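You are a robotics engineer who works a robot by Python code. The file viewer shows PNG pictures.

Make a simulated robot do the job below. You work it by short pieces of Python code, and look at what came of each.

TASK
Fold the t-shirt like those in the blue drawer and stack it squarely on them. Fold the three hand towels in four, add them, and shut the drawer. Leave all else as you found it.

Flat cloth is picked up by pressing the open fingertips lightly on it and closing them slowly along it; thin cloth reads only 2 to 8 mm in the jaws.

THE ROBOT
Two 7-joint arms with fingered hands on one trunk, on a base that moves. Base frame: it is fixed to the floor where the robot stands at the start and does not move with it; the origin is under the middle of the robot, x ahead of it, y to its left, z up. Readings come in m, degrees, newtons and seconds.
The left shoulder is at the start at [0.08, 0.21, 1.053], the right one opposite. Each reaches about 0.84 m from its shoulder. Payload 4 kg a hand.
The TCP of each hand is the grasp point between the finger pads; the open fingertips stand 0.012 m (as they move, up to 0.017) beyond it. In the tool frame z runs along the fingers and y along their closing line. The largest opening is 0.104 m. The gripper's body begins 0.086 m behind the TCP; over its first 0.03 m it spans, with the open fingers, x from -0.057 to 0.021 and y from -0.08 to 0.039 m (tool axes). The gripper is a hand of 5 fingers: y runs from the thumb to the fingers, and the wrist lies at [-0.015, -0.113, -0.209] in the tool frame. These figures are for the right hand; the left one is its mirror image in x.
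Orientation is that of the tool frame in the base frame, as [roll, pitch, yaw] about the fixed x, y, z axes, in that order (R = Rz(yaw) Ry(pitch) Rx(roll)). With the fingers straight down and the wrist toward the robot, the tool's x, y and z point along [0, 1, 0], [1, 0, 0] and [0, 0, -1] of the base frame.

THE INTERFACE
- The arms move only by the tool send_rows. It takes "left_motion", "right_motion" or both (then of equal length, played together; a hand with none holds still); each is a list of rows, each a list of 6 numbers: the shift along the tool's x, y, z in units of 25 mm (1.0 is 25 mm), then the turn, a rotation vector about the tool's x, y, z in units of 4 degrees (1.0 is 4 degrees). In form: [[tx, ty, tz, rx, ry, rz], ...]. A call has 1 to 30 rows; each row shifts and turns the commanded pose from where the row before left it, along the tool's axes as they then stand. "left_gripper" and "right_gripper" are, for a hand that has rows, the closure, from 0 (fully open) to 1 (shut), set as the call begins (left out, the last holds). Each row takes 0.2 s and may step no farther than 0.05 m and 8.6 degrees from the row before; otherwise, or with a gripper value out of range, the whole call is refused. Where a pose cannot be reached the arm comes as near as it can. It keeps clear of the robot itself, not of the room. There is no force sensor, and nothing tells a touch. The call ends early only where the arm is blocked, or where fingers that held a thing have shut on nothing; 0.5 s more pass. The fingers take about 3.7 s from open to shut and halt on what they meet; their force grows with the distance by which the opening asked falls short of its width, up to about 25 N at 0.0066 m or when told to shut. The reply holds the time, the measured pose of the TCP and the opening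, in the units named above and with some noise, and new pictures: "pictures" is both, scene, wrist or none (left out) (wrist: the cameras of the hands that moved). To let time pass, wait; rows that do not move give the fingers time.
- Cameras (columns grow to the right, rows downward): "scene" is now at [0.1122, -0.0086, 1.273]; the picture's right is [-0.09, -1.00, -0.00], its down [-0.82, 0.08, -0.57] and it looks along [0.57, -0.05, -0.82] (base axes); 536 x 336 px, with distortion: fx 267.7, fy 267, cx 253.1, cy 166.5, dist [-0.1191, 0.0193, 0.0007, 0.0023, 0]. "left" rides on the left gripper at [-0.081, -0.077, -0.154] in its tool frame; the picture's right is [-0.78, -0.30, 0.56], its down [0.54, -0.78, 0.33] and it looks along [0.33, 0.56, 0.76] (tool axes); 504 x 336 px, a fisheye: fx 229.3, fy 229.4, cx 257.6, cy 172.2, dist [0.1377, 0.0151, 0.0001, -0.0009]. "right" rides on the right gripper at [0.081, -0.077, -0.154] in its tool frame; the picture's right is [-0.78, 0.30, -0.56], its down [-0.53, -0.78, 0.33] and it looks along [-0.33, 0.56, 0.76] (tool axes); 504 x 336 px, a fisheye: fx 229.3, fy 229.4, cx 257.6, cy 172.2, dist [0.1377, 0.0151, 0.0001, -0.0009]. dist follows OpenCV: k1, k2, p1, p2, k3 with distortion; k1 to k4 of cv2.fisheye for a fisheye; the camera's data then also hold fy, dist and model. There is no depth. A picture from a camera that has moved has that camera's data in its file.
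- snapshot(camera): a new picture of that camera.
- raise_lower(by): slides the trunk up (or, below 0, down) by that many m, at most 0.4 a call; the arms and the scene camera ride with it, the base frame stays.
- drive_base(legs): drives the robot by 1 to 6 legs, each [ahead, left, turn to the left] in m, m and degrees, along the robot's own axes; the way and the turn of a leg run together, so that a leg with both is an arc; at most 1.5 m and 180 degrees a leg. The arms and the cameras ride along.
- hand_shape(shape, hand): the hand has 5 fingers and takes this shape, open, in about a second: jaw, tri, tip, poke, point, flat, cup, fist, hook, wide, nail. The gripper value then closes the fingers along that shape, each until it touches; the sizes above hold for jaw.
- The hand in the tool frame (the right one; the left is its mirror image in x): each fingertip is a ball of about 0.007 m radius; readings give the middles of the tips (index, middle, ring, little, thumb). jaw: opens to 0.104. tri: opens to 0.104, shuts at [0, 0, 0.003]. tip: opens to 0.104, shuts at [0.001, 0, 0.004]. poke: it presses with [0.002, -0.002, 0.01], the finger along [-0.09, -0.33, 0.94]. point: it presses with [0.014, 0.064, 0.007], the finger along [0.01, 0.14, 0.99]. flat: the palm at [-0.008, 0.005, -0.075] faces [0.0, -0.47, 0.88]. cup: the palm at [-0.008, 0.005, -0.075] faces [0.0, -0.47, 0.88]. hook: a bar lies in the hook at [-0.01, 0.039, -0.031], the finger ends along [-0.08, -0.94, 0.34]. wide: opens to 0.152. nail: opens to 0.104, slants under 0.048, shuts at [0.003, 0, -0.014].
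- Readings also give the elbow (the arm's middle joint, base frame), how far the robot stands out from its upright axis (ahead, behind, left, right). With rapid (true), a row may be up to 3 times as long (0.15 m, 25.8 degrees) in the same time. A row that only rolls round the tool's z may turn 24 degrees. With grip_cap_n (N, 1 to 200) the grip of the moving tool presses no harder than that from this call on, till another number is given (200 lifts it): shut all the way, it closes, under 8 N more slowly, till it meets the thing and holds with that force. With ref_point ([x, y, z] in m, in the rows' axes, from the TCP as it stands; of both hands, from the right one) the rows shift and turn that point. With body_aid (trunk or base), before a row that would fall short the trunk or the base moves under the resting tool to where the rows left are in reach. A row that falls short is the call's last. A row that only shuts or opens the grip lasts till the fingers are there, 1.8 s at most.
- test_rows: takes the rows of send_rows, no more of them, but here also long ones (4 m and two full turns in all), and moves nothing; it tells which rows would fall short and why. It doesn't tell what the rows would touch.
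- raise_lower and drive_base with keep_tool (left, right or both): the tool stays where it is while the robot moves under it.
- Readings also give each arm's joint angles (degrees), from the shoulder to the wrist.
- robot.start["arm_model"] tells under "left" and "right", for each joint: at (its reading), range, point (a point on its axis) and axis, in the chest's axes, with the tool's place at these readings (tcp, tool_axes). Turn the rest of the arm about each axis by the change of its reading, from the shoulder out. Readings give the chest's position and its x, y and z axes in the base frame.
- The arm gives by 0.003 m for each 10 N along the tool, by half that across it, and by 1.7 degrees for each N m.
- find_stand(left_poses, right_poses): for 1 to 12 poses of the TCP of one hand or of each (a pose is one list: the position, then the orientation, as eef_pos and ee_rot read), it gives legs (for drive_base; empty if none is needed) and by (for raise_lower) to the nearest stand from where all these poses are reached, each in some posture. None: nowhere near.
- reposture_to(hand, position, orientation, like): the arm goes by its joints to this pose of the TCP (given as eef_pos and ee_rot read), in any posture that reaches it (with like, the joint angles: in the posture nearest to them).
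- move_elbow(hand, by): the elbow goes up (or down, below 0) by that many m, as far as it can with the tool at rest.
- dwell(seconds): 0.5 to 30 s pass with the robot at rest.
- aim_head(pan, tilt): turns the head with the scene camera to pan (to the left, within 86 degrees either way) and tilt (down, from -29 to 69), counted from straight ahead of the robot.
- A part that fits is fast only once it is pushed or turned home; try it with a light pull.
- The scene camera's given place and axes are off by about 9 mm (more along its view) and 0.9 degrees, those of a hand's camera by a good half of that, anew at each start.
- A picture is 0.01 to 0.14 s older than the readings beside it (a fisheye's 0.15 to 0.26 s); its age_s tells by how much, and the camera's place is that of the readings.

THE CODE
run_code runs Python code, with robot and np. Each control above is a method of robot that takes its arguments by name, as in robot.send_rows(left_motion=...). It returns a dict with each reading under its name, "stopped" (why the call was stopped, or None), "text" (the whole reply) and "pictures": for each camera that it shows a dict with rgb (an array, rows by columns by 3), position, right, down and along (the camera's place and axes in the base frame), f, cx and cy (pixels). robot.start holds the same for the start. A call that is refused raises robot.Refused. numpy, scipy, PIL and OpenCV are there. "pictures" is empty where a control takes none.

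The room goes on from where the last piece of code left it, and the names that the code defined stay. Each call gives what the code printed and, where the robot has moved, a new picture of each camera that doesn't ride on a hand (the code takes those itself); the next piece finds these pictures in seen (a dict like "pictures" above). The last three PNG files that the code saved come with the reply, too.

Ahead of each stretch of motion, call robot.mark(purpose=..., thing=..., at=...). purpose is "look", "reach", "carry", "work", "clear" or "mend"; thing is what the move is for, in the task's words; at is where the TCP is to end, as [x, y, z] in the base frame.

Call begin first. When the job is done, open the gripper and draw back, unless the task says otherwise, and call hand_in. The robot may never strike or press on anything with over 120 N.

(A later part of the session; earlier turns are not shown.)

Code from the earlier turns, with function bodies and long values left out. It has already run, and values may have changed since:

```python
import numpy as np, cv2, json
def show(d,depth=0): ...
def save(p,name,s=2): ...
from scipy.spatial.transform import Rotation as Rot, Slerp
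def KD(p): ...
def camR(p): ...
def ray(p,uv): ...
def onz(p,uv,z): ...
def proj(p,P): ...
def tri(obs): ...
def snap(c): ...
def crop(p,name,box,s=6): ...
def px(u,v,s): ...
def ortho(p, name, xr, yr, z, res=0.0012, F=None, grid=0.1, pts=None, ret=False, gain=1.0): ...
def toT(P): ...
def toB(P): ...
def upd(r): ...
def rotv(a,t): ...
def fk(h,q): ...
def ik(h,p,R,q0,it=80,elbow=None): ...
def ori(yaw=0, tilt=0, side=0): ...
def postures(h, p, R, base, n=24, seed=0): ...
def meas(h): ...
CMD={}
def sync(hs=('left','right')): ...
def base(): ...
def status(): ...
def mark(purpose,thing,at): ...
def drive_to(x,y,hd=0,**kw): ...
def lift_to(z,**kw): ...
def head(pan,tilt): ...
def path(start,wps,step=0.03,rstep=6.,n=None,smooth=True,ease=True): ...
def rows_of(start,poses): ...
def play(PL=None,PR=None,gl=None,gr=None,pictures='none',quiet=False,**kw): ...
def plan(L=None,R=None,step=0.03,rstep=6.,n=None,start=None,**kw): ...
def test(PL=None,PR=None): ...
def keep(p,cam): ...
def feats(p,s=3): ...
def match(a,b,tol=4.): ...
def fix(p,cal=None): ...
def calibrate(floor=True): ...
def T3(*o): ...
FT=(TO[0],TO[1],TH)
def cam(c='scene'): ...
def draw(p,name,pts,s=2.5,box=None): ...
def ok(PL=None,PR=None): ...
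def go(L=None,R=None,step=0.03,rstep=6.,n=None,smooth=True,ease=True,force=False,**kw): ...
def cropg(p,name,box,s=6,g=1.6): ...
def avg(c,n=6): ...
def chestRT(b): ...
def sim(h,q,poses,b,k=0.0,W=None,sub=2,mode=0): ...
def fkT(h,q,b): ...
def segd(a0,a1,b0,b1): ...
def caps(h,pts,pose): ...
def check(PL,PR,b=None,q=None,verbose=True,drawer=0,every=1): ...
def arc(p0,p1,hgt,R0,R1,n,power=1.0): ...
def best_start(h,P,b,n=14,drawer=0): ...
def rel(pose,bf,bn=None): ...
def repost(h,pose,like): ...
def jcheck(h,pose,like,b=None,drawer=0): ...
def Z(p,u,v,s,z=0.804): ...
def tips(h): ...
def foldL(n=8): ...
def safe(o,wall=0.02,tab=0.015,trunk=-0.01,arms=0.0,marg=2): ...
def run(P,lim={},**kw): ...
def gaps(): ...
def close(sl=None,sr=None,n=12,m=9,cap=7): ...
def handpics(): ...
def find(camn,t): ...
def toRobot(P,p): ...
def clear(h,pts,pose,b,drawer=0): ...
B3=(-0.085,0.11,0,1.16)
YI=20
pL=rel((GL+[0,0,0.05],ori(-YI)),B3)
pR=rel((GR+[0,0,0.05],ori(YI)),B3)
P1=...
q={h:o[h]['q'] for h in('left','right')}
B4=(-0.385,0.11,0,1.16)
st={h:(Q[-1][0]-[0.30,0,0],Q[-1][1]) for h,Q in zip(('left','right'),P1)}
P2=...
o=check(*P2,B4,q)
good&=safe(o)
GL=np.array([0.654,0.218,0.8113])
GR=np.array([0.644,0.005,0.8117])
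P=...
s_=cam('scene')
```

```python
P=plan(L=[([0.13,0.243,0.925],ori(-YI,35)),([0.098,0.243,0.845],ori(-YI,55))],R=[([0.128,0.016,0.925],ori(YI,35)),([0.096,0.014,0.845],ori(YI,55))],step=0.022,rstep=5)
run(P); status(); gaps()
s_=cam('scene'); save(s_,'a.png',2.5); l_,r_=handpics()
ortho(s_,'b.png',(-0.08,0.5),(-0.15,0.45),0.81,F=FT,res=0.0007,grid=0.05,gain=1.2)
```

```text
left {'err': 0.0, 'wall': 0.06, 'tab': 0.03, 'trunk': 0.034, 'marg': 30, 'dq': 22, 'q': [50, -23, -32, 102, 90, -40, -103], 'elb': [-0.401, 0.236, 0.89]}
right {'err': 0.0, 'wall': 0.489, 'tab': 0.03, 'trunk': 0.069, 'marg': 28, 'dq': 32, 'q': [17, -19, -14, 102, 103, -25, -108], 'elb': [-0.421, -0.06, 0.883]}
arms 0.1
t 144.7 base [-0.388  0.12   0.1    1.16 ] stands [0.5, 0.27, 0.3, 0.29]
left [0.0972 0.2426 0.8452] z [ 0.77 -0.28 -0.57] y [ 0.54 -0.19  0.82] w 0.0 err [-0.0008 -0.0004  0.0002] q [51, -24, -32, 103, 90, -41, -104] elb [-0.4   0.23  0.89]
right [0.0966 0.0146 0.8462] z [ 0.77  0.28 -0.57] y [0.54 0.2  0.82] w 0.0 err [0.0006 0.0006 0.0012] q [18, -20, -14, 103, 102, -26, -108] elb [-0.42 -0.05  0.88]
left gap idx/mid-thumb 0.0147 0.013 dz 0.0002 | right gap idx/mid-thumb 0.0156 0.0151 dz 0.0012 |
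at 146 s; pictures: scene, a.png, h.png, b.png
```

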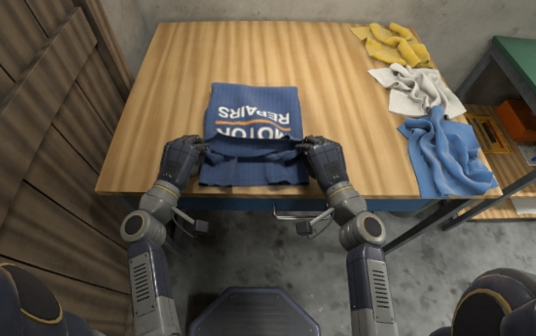

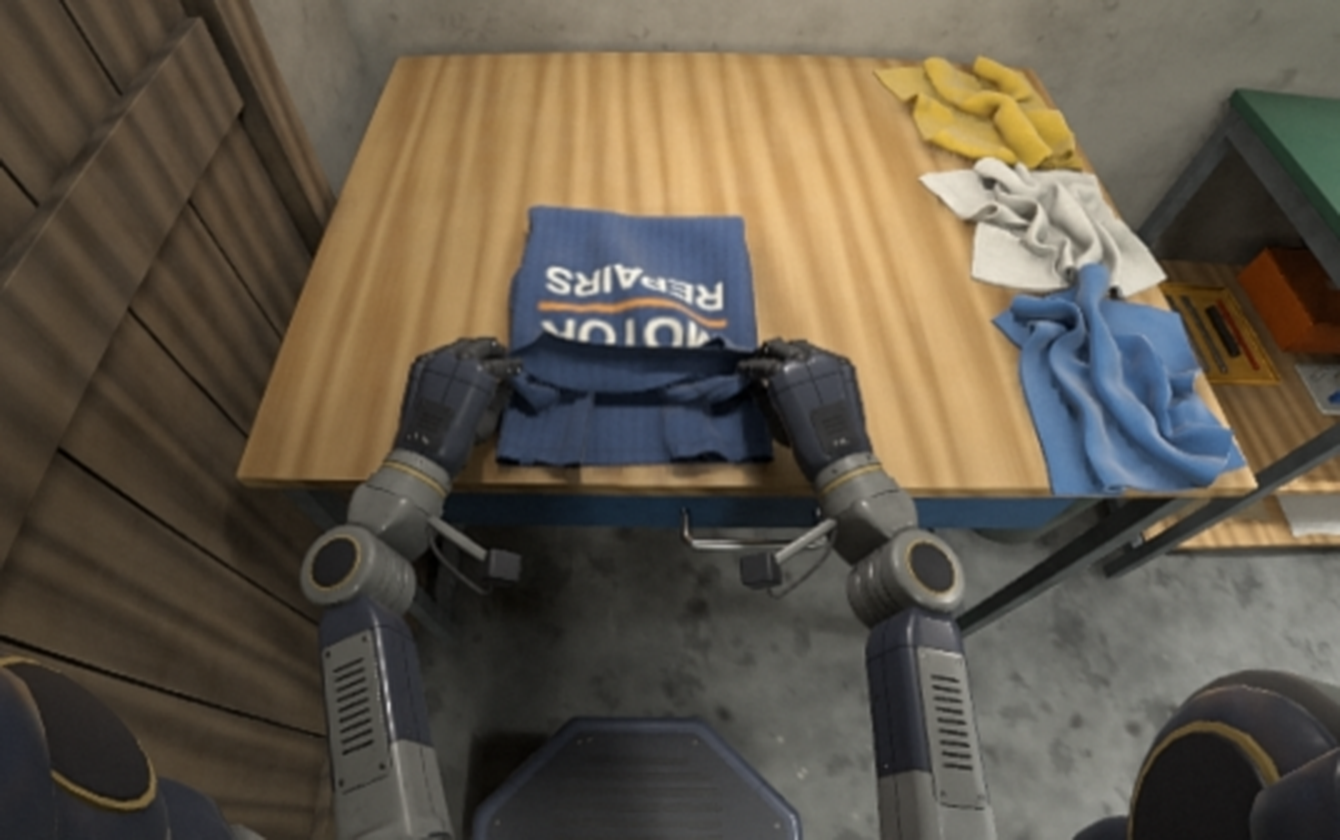

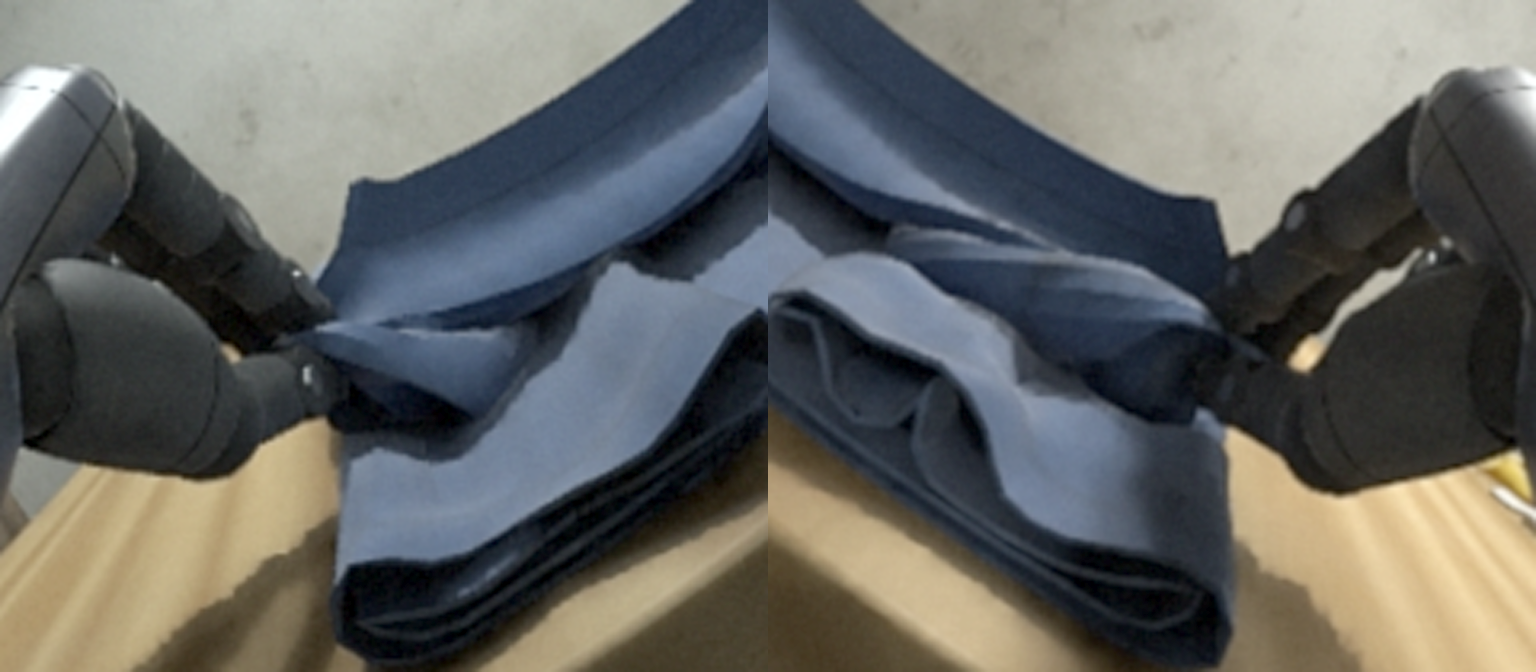

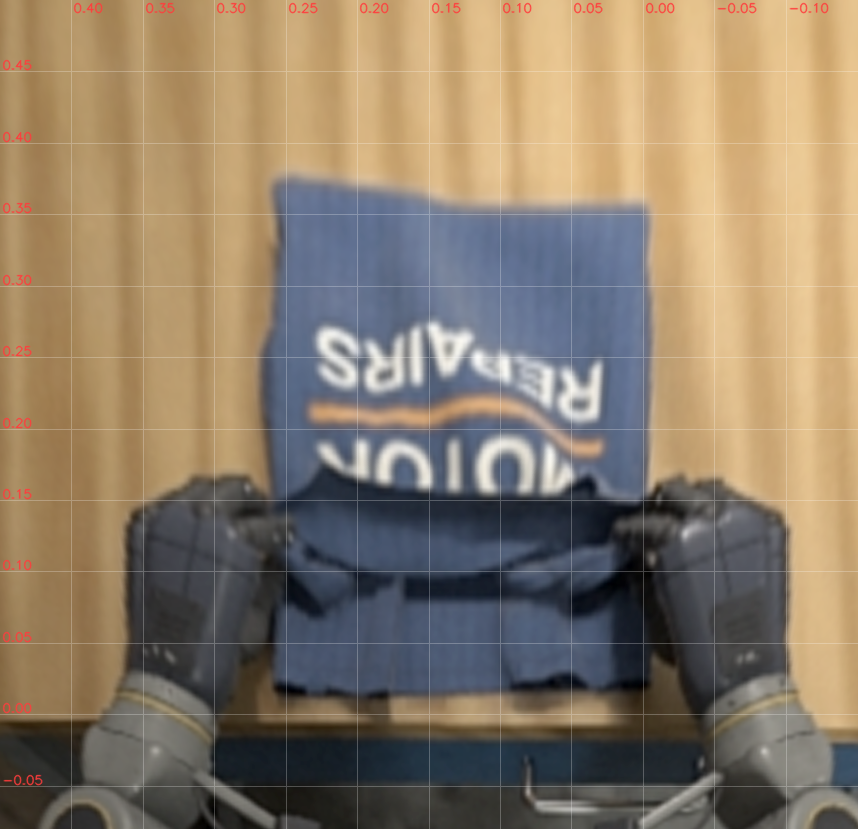

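```python
P=plan(L=[([0.088,0.243,0.862],ori(-YI,78))],R=[([0.088,0.014,0.862],ori(YI,78))],step=0.022,rstep=5)
run(P,lim=dict(tab=0.012)); status(); gaps()
s_=cam('scene'); cropg(s_,'a.png',(150,60,360,240),5,1.2); l_,r_=handpics()
```

```text
left {'err': 0.0, 'wall': 0.181, 'tab': 0.013, 'trunk': 0.03, 'marg': 37, 'dq': 8, 'q': [62, -23, -36, 86, 122, -63, -135], 'elb': [-0.382, 0.22, 0.89]}
right {'err': 0.0, 'wall': 0.513, 'tab': 0.013, 'trunk': 0.049, 'marg': 26, 'dq': 10, 'q': [38, -19, -26, 86, 138, -54, -145], 'elb': [-0.404, -0.027, 0.882]}
arms 0.132
t 147.3 base [-0.387  0.12   0.1    1.16 ] stands [0.5, 0.27, 0.3, 0.3]
left [0.0872 0.243  0.8622] z [ 0.92 -0.33 -0.21] y [ 0.2  -0.07  0.98] w 0.0 err [-0.0008  0.      0.0002] q [61, -24, -34, 87, 122, -63, -135] elb [-0.38  0.22  0.89]
right [0.0883 0.014  0.8629] z [ 0.92  0.33 -0.21] y [0.19 0.07 0.98] w 0.0 err [0.0003 0.     0.0009] q [36, -19, -24, 87, 138, -54, -145] elb [-0.41 -0.03  0.88]
left gap idx/mid-thumb 0.0147 0.013 dz 0.0002 | right gap idx/mid-thumb 0.0161 0.0151 dz 0.0009 |
at 147 s; pictures: scene, a.png, h.png
```

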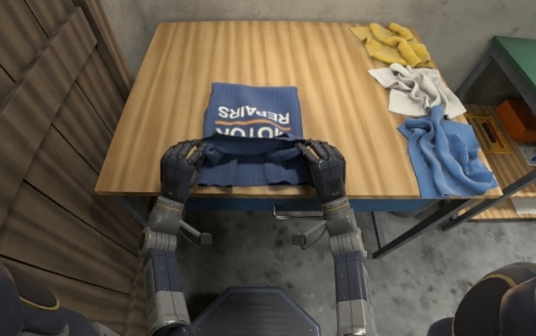

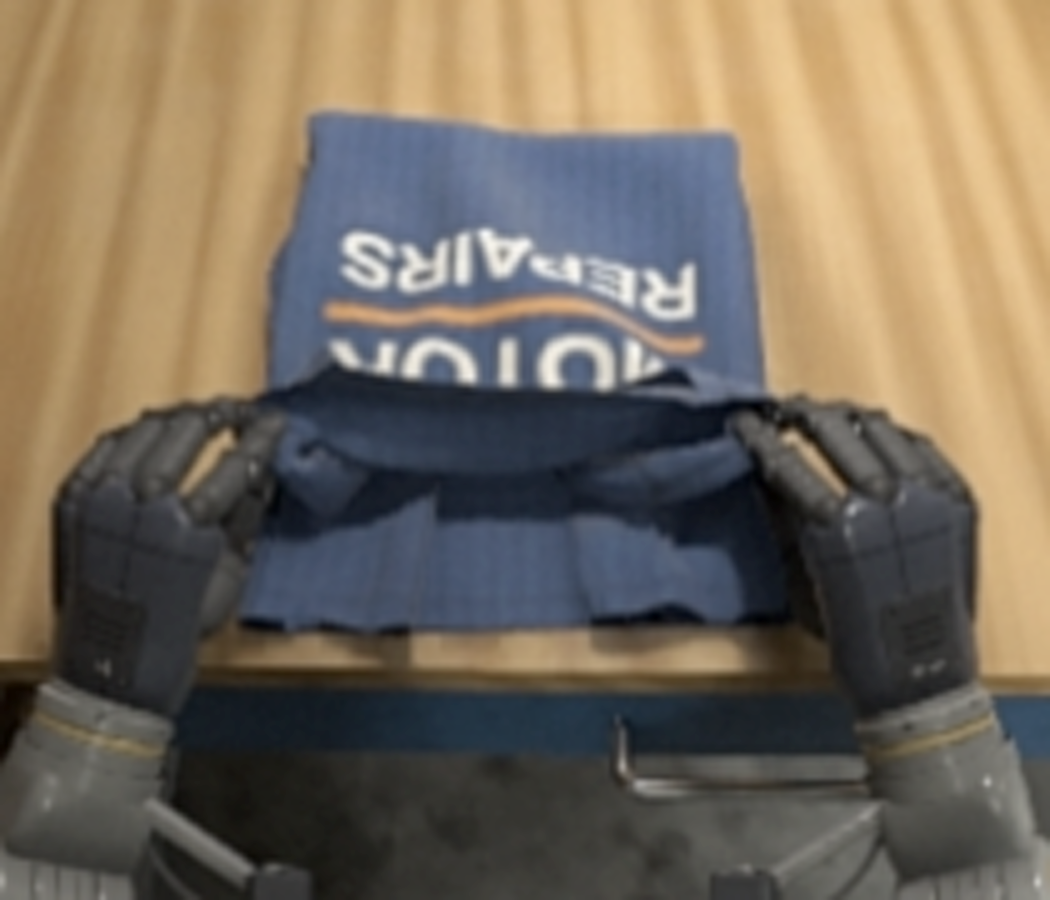

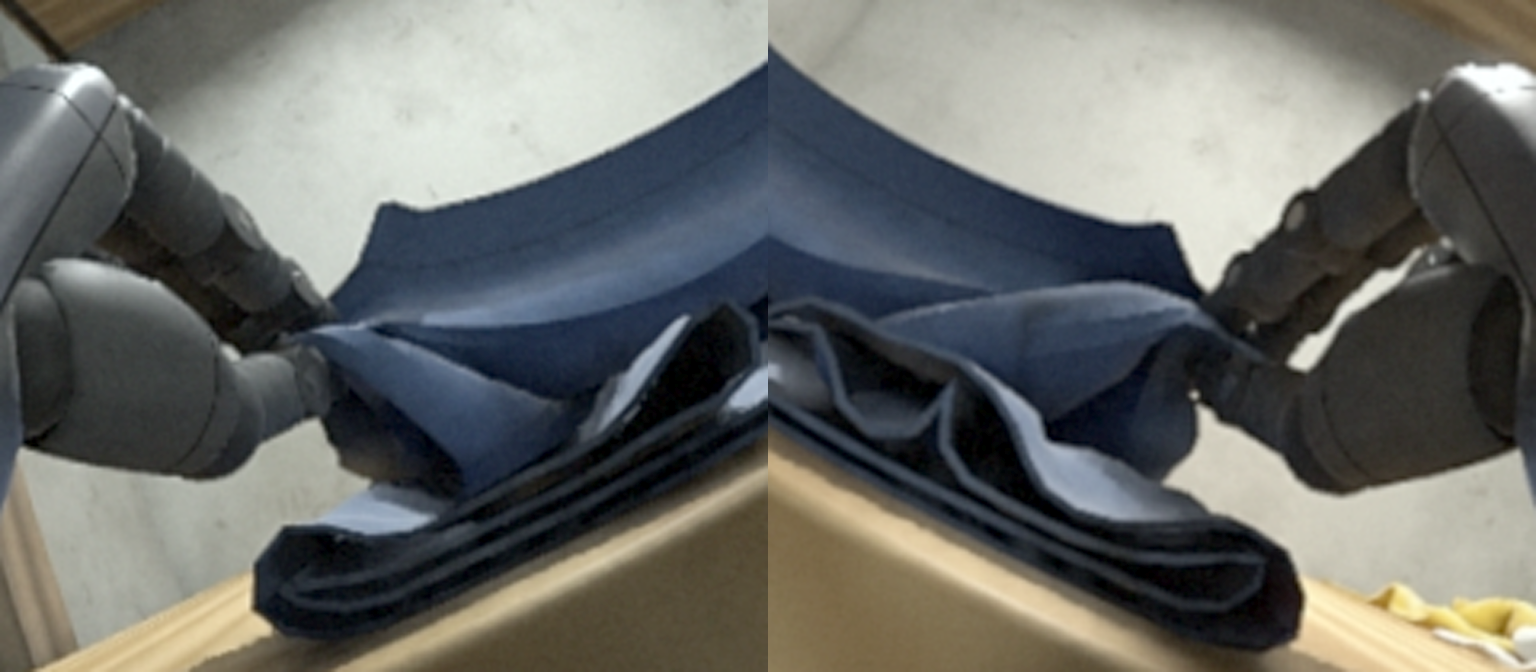

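```python
mark('clear','t-shirt collar end',[0.02,0.127,0.93])
pl,Rl=CMD['left']; pr,Rr=CMD['right']
r=play([CMD['left']]*4,[CMD['right']]*4,gl=0.68,gr=0.68,grip_cap_n=200)
P=plan(L=[([0.045,0.285,0.865],ori(-YI,72)),([0.04,0.32,0.93],ori(-YI,40))],R=[([0.045,-0.028,0.865],ori(YI,72)),([0.04,-0.065,0.93],ori(YI,40))],step=0.022,rstep=7)
run(P,lim=dict(tab=0.01)); status()
s_=cam('scene'); cropg(s_,'a.png',(150,60,360,240),5,1.2); l_,r_=handpics(); save(l_,'c.png',2)
ortho(s_,'b.png',(-0.08,0.5),(-0.15,0.45),0.82,F=FT,res=0.0007,grid=0.05,gain=1.2)
```

```text
left {'err': 0.0, 'wall': 0.11, 'tab': 0.015, 'trunk': 0.011, 'marg': 18, 'dq': 17, 'q': [46, -16, -15, 129, 56, -64, -55], 'elb': [-0.383, 0.261, 0.877]}
right {'err': 0.0, 'wall': 0.521, 'tab': 0.015, 'trunk': 0.017, 'marg': 17, 'dq': 20, 'q': [18, -17, 5, 130, 55, -55, -49], 'elb': [-0.411, -0.054, 0.879]}
arms 0.103
t 152.7 base [-0.387  0.12   0.1    1.16 ] stands [0.47, 0.27, 0.35, 0.34]
left [0.0392 0.3197 0.9302] z [ 0.6  -0.22 -0.77] y [ 0.72 -0.26  0.64] w 0.0332 err [-0.0008 -0.0003  0.0002] q [62, -19, -27, 131, 56, -69, -59] elb [-0.37  0.23  0.88]
right [ 0.04   -0.0648  0.9296] z [ 0.6   0.22 -0.77] y [0.72 0.26 0.64] w 0.0338 err [ 0.      0.0002 -0.0004] q [8, -18, 14, 131, 56, -53, -47] elb [-0.42 -0.07  0.88]
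at 153 s; pictures: scene, h.png, c.png, b.png
```

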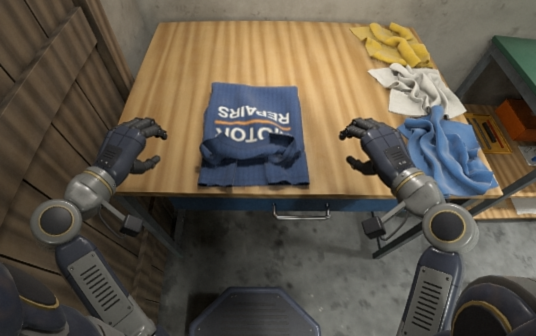

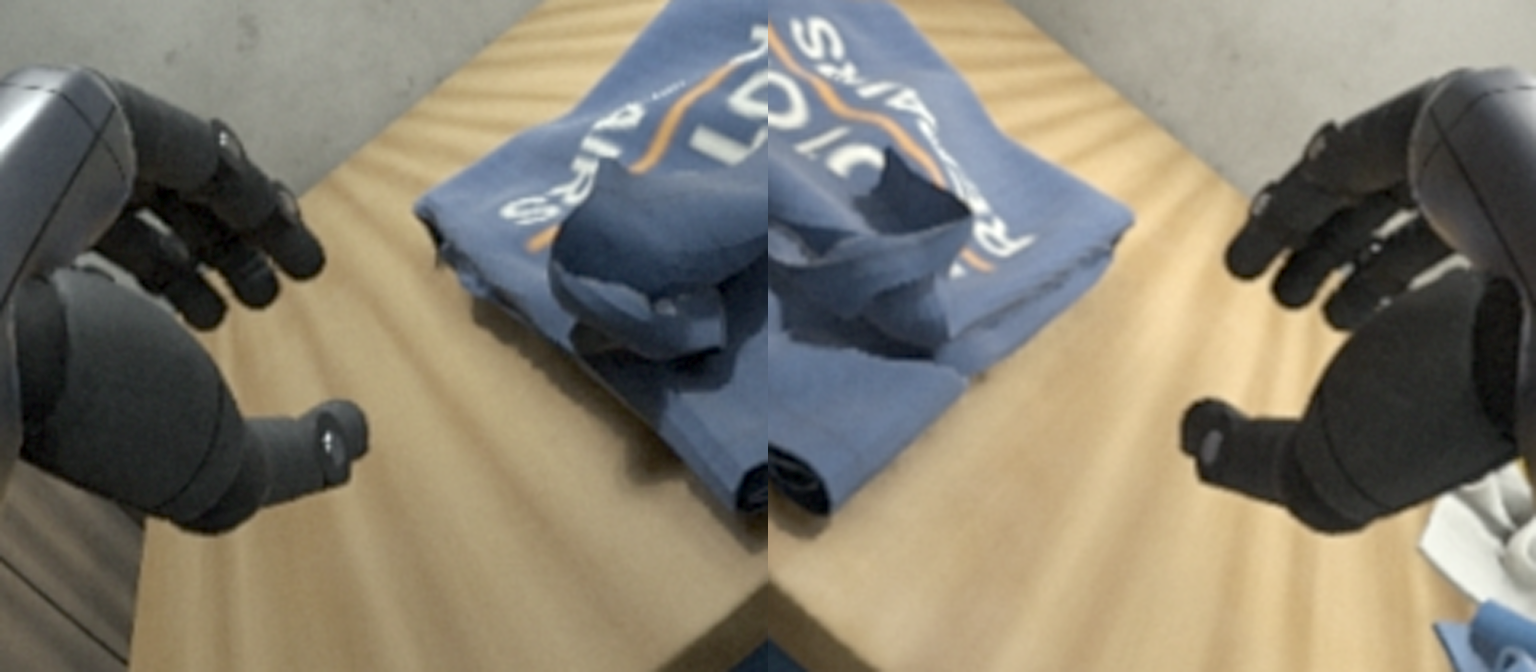

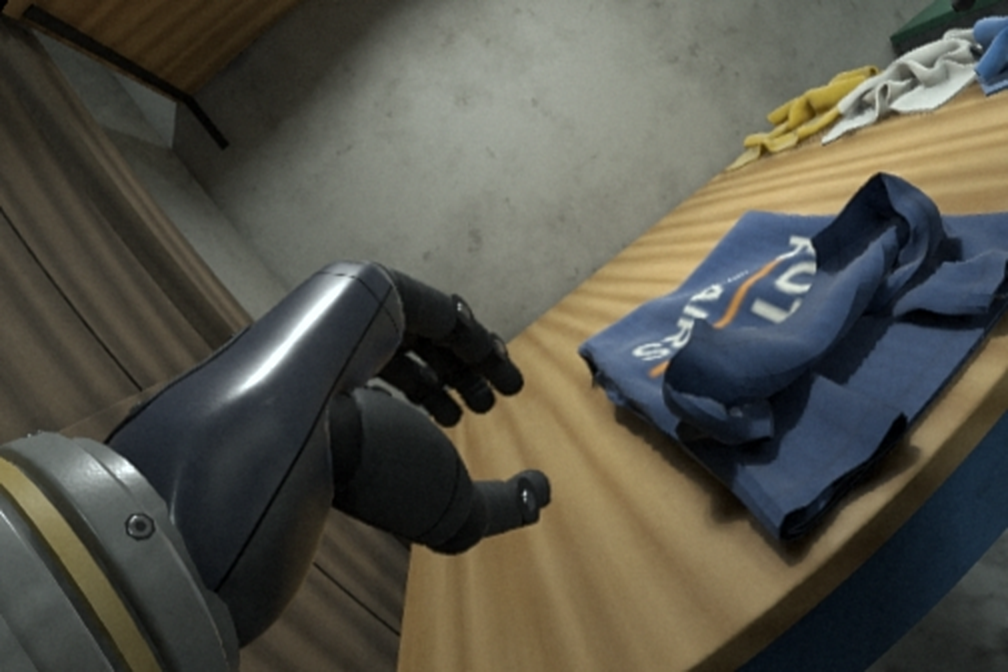

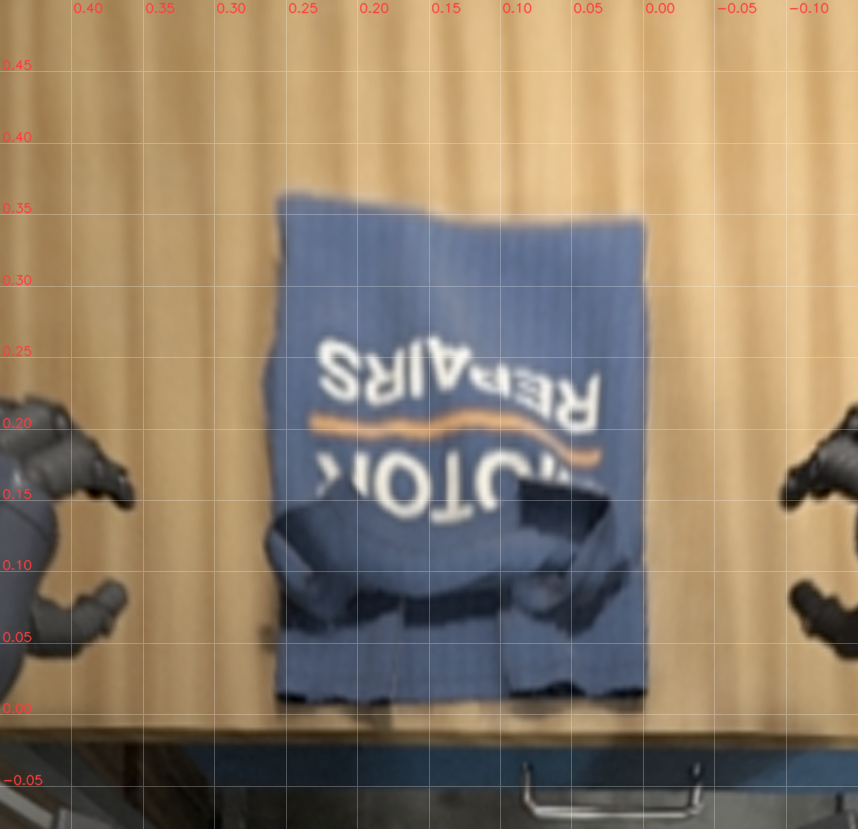

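```python
s_=avg('scene'); l_=avg('left'); r_=avg('right')
def cloud(views,box,tol=1.2):
    out=[]
    for i in range(len(views)):
        for j in range(i+1,len(views)):
            for u,v,X in match(views[i],views[j],tol):
                X=toT(X)
                if all(box[k][0]<X[k]<box[k][1] for k in range(3)): out.append(X)
    return np.array(out)
C=cloud([s_,l_,r_],[(0,0.37),(-0.02,0.28),(0.79,0.92)]); print(C.round(3))
cropg(s_,'a.png',(190,110,320,200),9,1.4); cropg(l_,'b.png',(280,70,504,280),5,1.5); cropg(r_,'c.png',(0,70,224,280),5,1.5)
```

```text
[[0.013 0.25  0.813]
 [0.013 0.25  0.813]
 [0.043 0.233 0.81 ]
 [0.219 0.212 0.831]
 [0.225 0.045 0.82 ]
 [0.071 0.128 0.809]]
at 153 s; pictures: a.png, b.png, c.png
```

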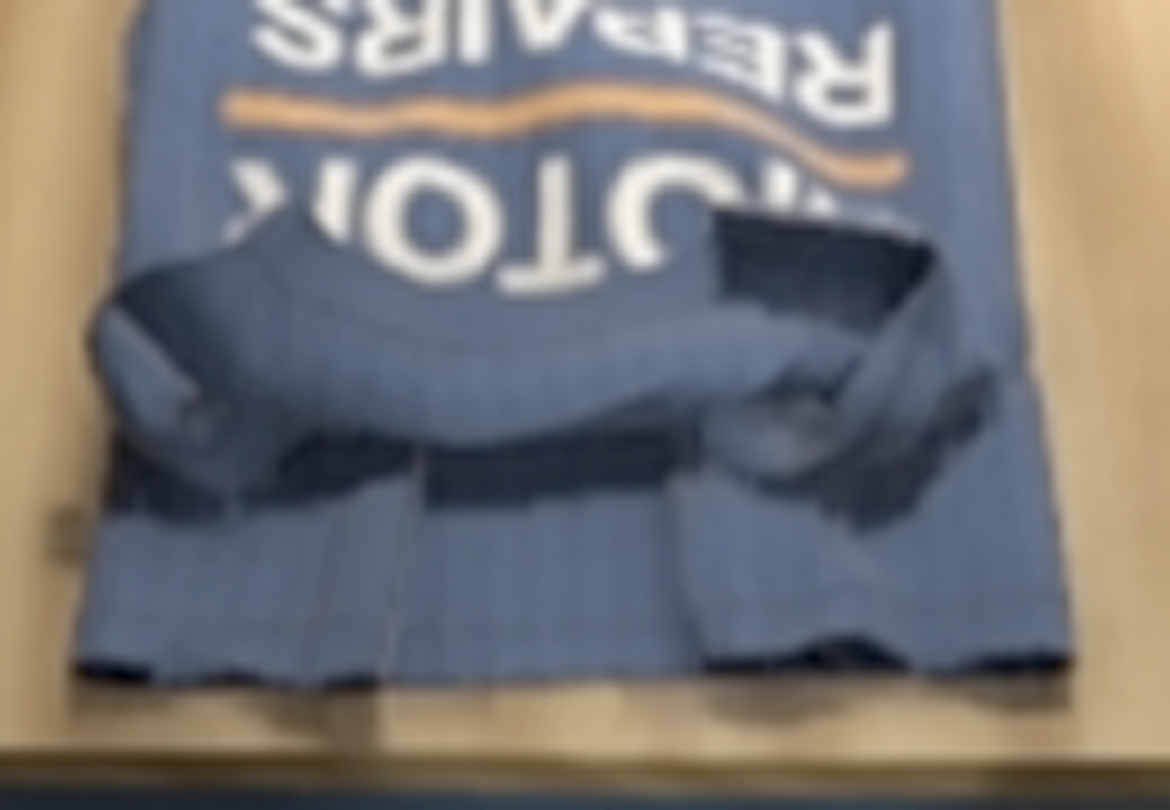

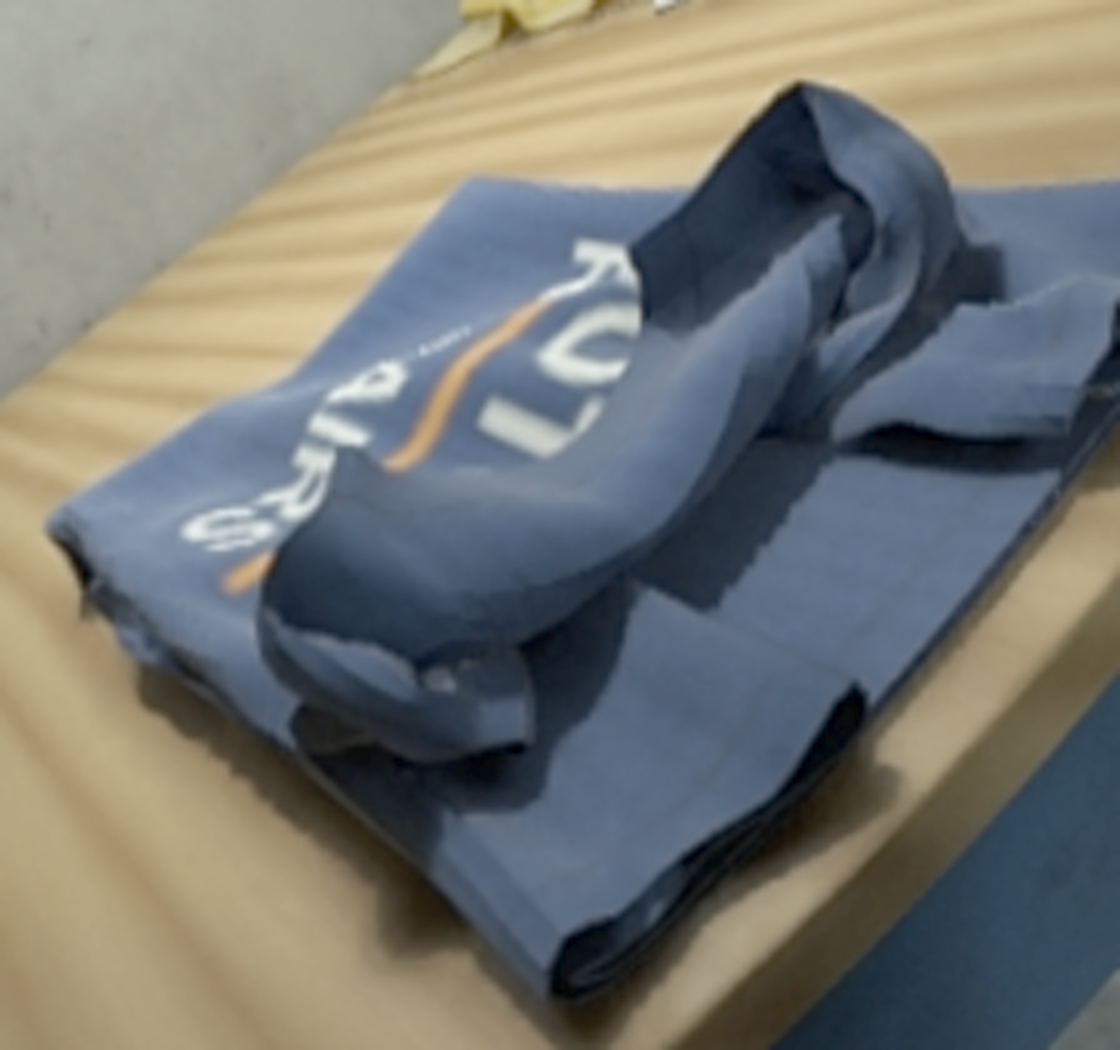

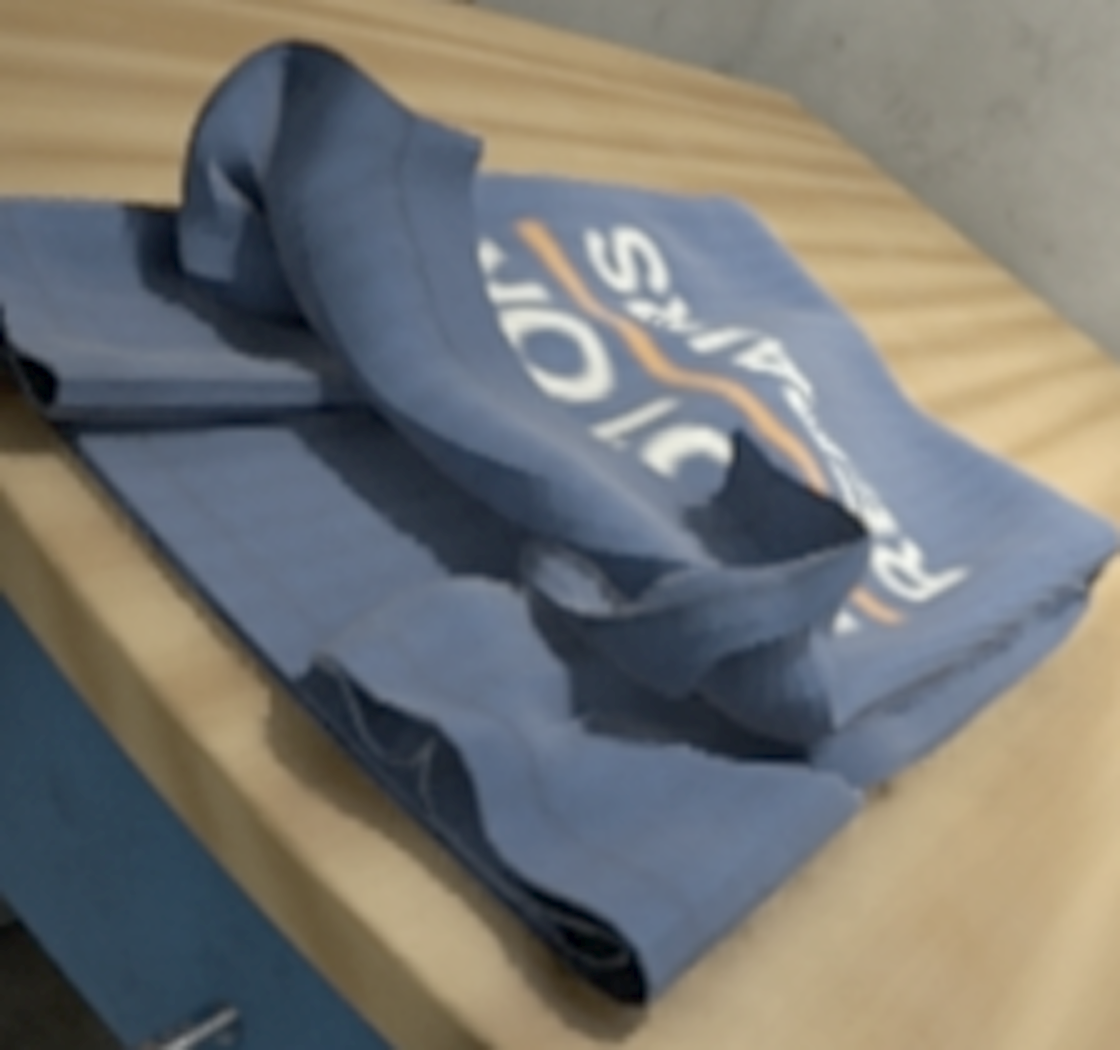

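```python
def TC(*o):
    X,e=tri([(p,[b[0]+(u+.5)/s-.5,b[1]+(v+.5)/s-.5]) for p,b,s,u,v in o]); return toT(X).round(3),e
A=(s_,(190,110),9); Bl=(l_,(280,70),5); Cr=(r_,(0,70),5)
print('collar L',TC(A+(293,197),Bl+(338,447),Cr+(482,142)))
print('collar R',TC(A+(707,203),Bl+(630,250),Cr+(738,428)))
print('shoulder R',TC(A+(935,250),Bl+(802,82),Cr+(868,535)))
print('shoulder L',TC(A+(103,303),Bl+(262,603),Cr+(292,42)))
print('T',TC(A+(552,278),Bl+(555,440),Cr+(612,432)))
print('orange L',TC(A+(222,105),Bl+(226,590),Cr+(524,222)))
print('orange R',TC(A+(905,165),Cr+(893,622)))
print('O',TC(A+(432,222),Cr+(560,358)))
print('fold L',TC(Bl+(48,525),Cr+(730,197)))
print('fold R',TC(Bl+(470,178),Cr+(1118,530)))
```

```text
collar L (array([0.12 , 0.2  , 0.879]), [[0.3, 0.4], [0.0, 1.1], [1.0, -1.0]])
collar R (array([0.131, 0.09 , 0.861]), [[0.6, 0.8], [-0.6, 1.1], [1.1, -1.3]])
shoulder R (array([0.104, 0.034, 0.877]), [[0.3, 0.7], [-0.1, 1.0], [1.4, -1.4]])
shoulder L (array([0.087, 0.246, 0.878]), [[0.5, 0.3], [-0.3, 1.1], [0.7, -0.8]])
T (array([0.14 , 0.132, 0.825]), [[0.5, -1.3], [1.5, 1.0], [-1.4, -0.7]])
orange L (array([0.189, 0.23 , 0.835]), [[0.1, 0.7], [-0.3, 0.5], [1.2, -0.5]])
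orange R (array([0.179, 0.033, 0.82 ]), [[-0.9, 0.8], [2.0, -0.1]])
O (array([0.157, 0.169, 0.822]), [[-0.1, 0.2], [0.4, -0.0]])
fold L (array([0.324, 0.249, 0.844]), [[0.2, 0.2], [0.2, -0.2]])
fold R (array([0.305, 0.01 , 0.848]), [[0.7, 0.8], [0.7, -0.9]])
at 153 s; pictures: none, as the robot has not moved
```

```python
mark('mend','t-shirt collar rim',[0.02,0.14,0.845])
P=plan(L=[([0.13,0.26,0.94],ori(-55,15)),([0.172,0.218,0.89],ori(-70,0)),([0.168,0.218,0.853],ori(-70,0))],R=[([0.13,0.0,0.94],ori(55,15)),([0.178,0.06,0.89],ori(70,0)),([0.174,0.06,0.85],ori(70,0))],step=0.03,rstep=7)
run(P,gl=0.68,gr=0.66)
P=plan(L=[([0.11,0.218,0.862],None),([0.06,0.22,0.858],None),([0.02,0.222,0.845],None)],R=[([0.11,0.058,0.86],None),([0.06,0.052,0.858],None),([0.02,0.048,0.845],None)],step=0.016)
run(P); status()
s_=cam('scene'); cropg(s_,'a.png',(150,60,360,240),5,1.2); l_,r_=handpics()
```

```text
left {'err': 0.0, 'wall': 0.053, 'tab': 0.091, 'trunk': 0.086, 'marg': 19, 'dq': 11, 'q': [26, 50, -47, 71, 64, -82, -47], 'elb': [-0.116, 0.441, 0.958]}
right {'err': 0.0, 'wall': 0.463, 'tab': 0.088, 'trunk': 0.097, 'marg': 15, 'dq': 11, 'q': [-2, 43, -5, 69, 36, -93, -56], 'elb': [-0.119, -0.086, 0.928]}
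arms 0.065
left {'err': 0.0, 'wall': 0.063, 'tab': 0.083, 'trunk': 0.197, 'marg': 22, 'dq': 4, 'q': [46, 27, -57, 107, 53, -93, -40], 'elb': [-0.234, 0.434, 0.888]}
right {'err': 0.0, 'wall': 0.463, 'tab': 0.083, 'trunk': 0.166, 'marg': 11, 'dq': 5, 'q': [0, 17, -6, 107, 36, -103, -49], 'elb': [-0.239, -0.091, 0.868]}
arms 0.065
t 158.9 base [-0.387  0.12   0.1    1.16 ] stands [0.48, 0.27, 0.38, 0.28]
left [0.0197 0.2223 0.8453] z [ 0.  0. -1.] y [ 0.34 -0.94  0.  ] w 0.0332 err [-0.0003  0.0003  0.0003] q [47, 26, -58, 109, 52, -94, -40] elb [-0.23  0.43  0.88]
right [0.0199 0.0475 0.8459] z [ 0.    0.01 -1.  ] y [0.34 0.94 0.01] w 0.0346 err [-0.0001 -0.0005  0.0009] q [-1, 17, -4, 108, 36, -104, -50] elb [-0.24 -0.09  0.87]
at 159 s; pictures: scene, a.png, h.png
```

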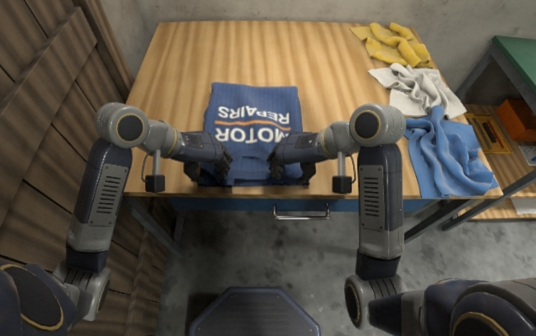

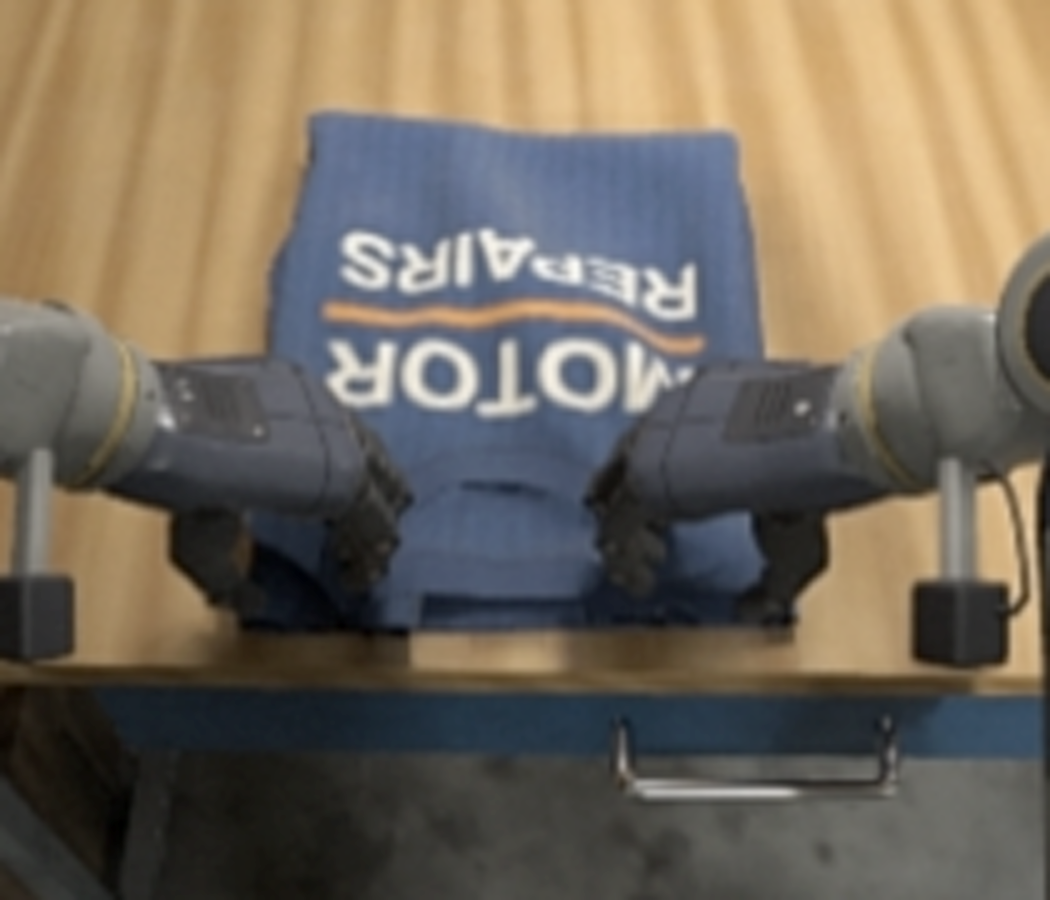

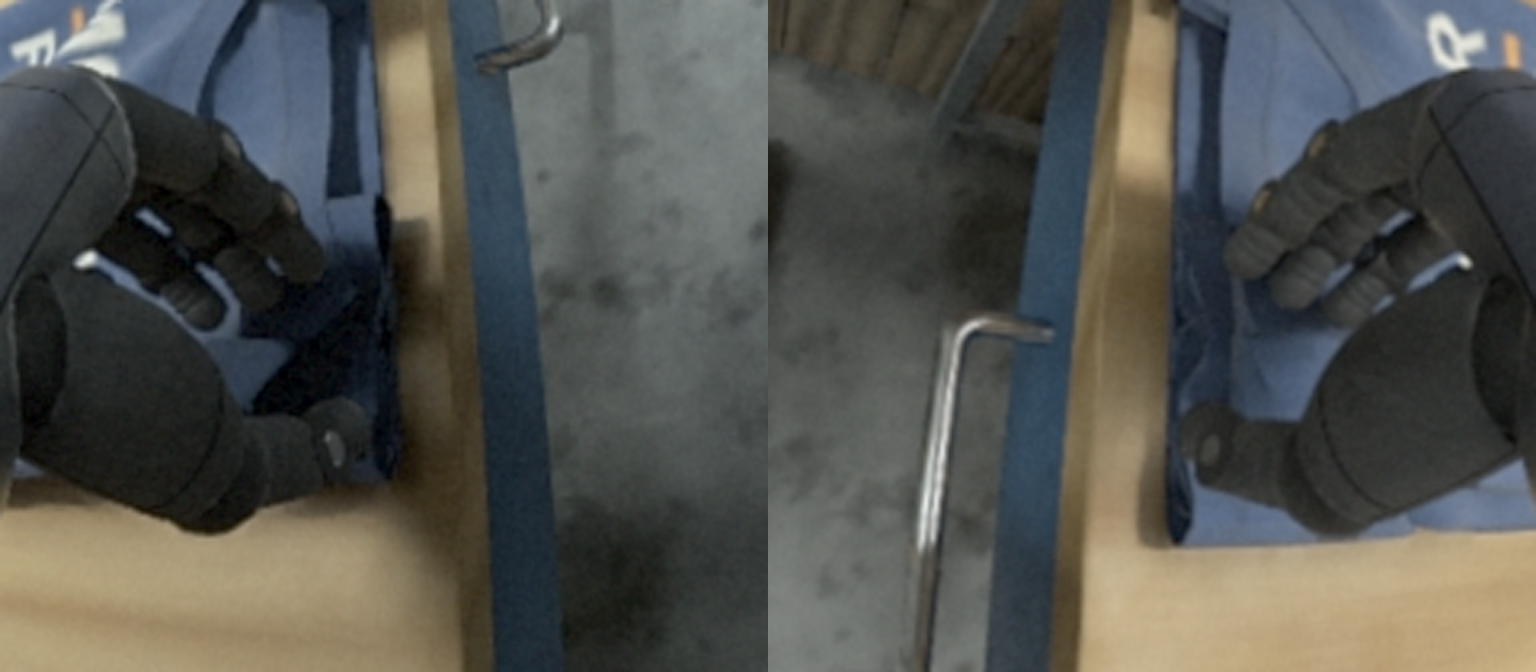

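```python
def rz(a): return Rot.from_euler('z',a,degrees=True).as_matrix()
def turn(c0,c1,ang,poses,n):
    out={h:[] for h in poses}
    w=np.ones(n); w[0]=w[-1]=0.5; T=np.cumsum(w)/w.sum()
    for t in T:
        M=rz(ang*t); c=np.r_[np.array(c0)+(np.array(c1)-np.array(c0))*t,0]
        for h,(p,R) in poses.items(): out[h].append((c+M@(p-np.r_[c0,0]),M@R))
    return out.get('left'),out.get('right')
B5=(-0.27,0.10,0,1.16); c0=np.array([0.178,0.129])
cl=(np.array([0.265,0.205,0.82]),ori(-75)); cr=(np.array([0.085,0.05,0.82]),ori(0))
up=np.array([0,0,0.075])
pL=rel((cl[0]+up,cl[1]),B5); pR=rel((cr[0]+up,cr[1]),B5)
P=plan(L=[([0.02,0.23,0.885],None),pL],R=[([0.015,0.045,0.885],None),pR],step=0.035,rstep=8); o=check(*P); q={h:o[h]['q'] for h in('left','right')}; good=safe(o)
TL,TR=turn(c0,[0.22,0.10],90,dict(left=cl,right=cr),20)
o=check([cl]+TL,[cr]+TR,B5,q); good&=safe(o); print(good)
if good:
    mark('reach','folded t-shirt',[0.178,0.129,0.82])
    run(P,gl=0.5,gr=0.5); drive_to(*B5[:3]); status()
    s_=cam('scene'); ortho(s_,'b.png',(-0.08,0.5),(-0.15,0.45),0.82,F=FT,res=0.0007,grid=0.05,gain=1.2); save(cam('left'),'a.png',2)
```

```text
left {'err': 0.0, 'wall': 0.048, 'tab': 0.094, 'trunk': 0.191, 'marg': 18, 'dq': 7, 'q': [29, 54, -48, 77, 69, -88, -46], 'elb': [-0.111, 0.457, 0.973]}
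right {'err': 0.0, 'wall': 0.395, 'tab': 0.105, 'trunk': 0.07, 'marg': 5, 'dq': 10, 'q': [-24, 12, -19, 128, -22, -110, 30], 'elb': [-0.267, -0.078, 0.863]}
arms 0.085
left {'err': 0.0, 'wall': 0.08, 'tab': 0.058, 'trunk': 0.134, 'marg': 18, 'dq': 8, 'q': [25, 13, -63, 114, -18, -97, 49], 'elb': [-0.148, 0.35, 0.865]}
right {'err': 0.0, 'wall': 0.406, 'tab': 0.048, 'trunk': 0.085, 'marg': 17, 'dq': 20, 'q': [2, 50, -5, 51, 41, -98, -82], 'elb': [0.024, -0.119, 0.952]}
arms 0.131
True
left {'err': 0.0, 'wall': 0.048, 'tab': 0.094, 'trunk': 0.191, 'marg': 18, 'dq': 7, 'q': [29, 54, -48, 77, 69, -88, -46], 'elb': [-0.111, 0.457, 0.973]}
right {'err': 0.0, 'wall': 0.395, 'tab': 0.105, 'trunk': 0.07, 'marg': 5, 'dq': 10, 'q': [-24, 12, -19, 128, -22, -110, 30], 'elb': [-0.267, -0.078, 0.863]}
arms 0.085
t 164.0 base [-0.266  0.101 -0.7    1.16 ] stands [0.6, 0.27, 0.4, 0.3]
left [0.2642 0.2017 0.895 ] z [ 0.  0. -1.] y [ 0.26 -0.97  0.  ] w 0.0513 err [0. 0. 0.] q [29, 52, -46, 79, 67, -90, -46] elb [0.01 0.43 0.97]
right [0.0843 0.0471 0.8947] z [ 0. -0. -1.] y [ 1.   -0.01  0.  ] w 0.0508 err [0. 0. 0.] q [-25, 11, -19, 129, -23, -110, 30] elb [-0.15 -0.1   0.86]
at 164 s; pictures: scene, b.png, a.png
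```

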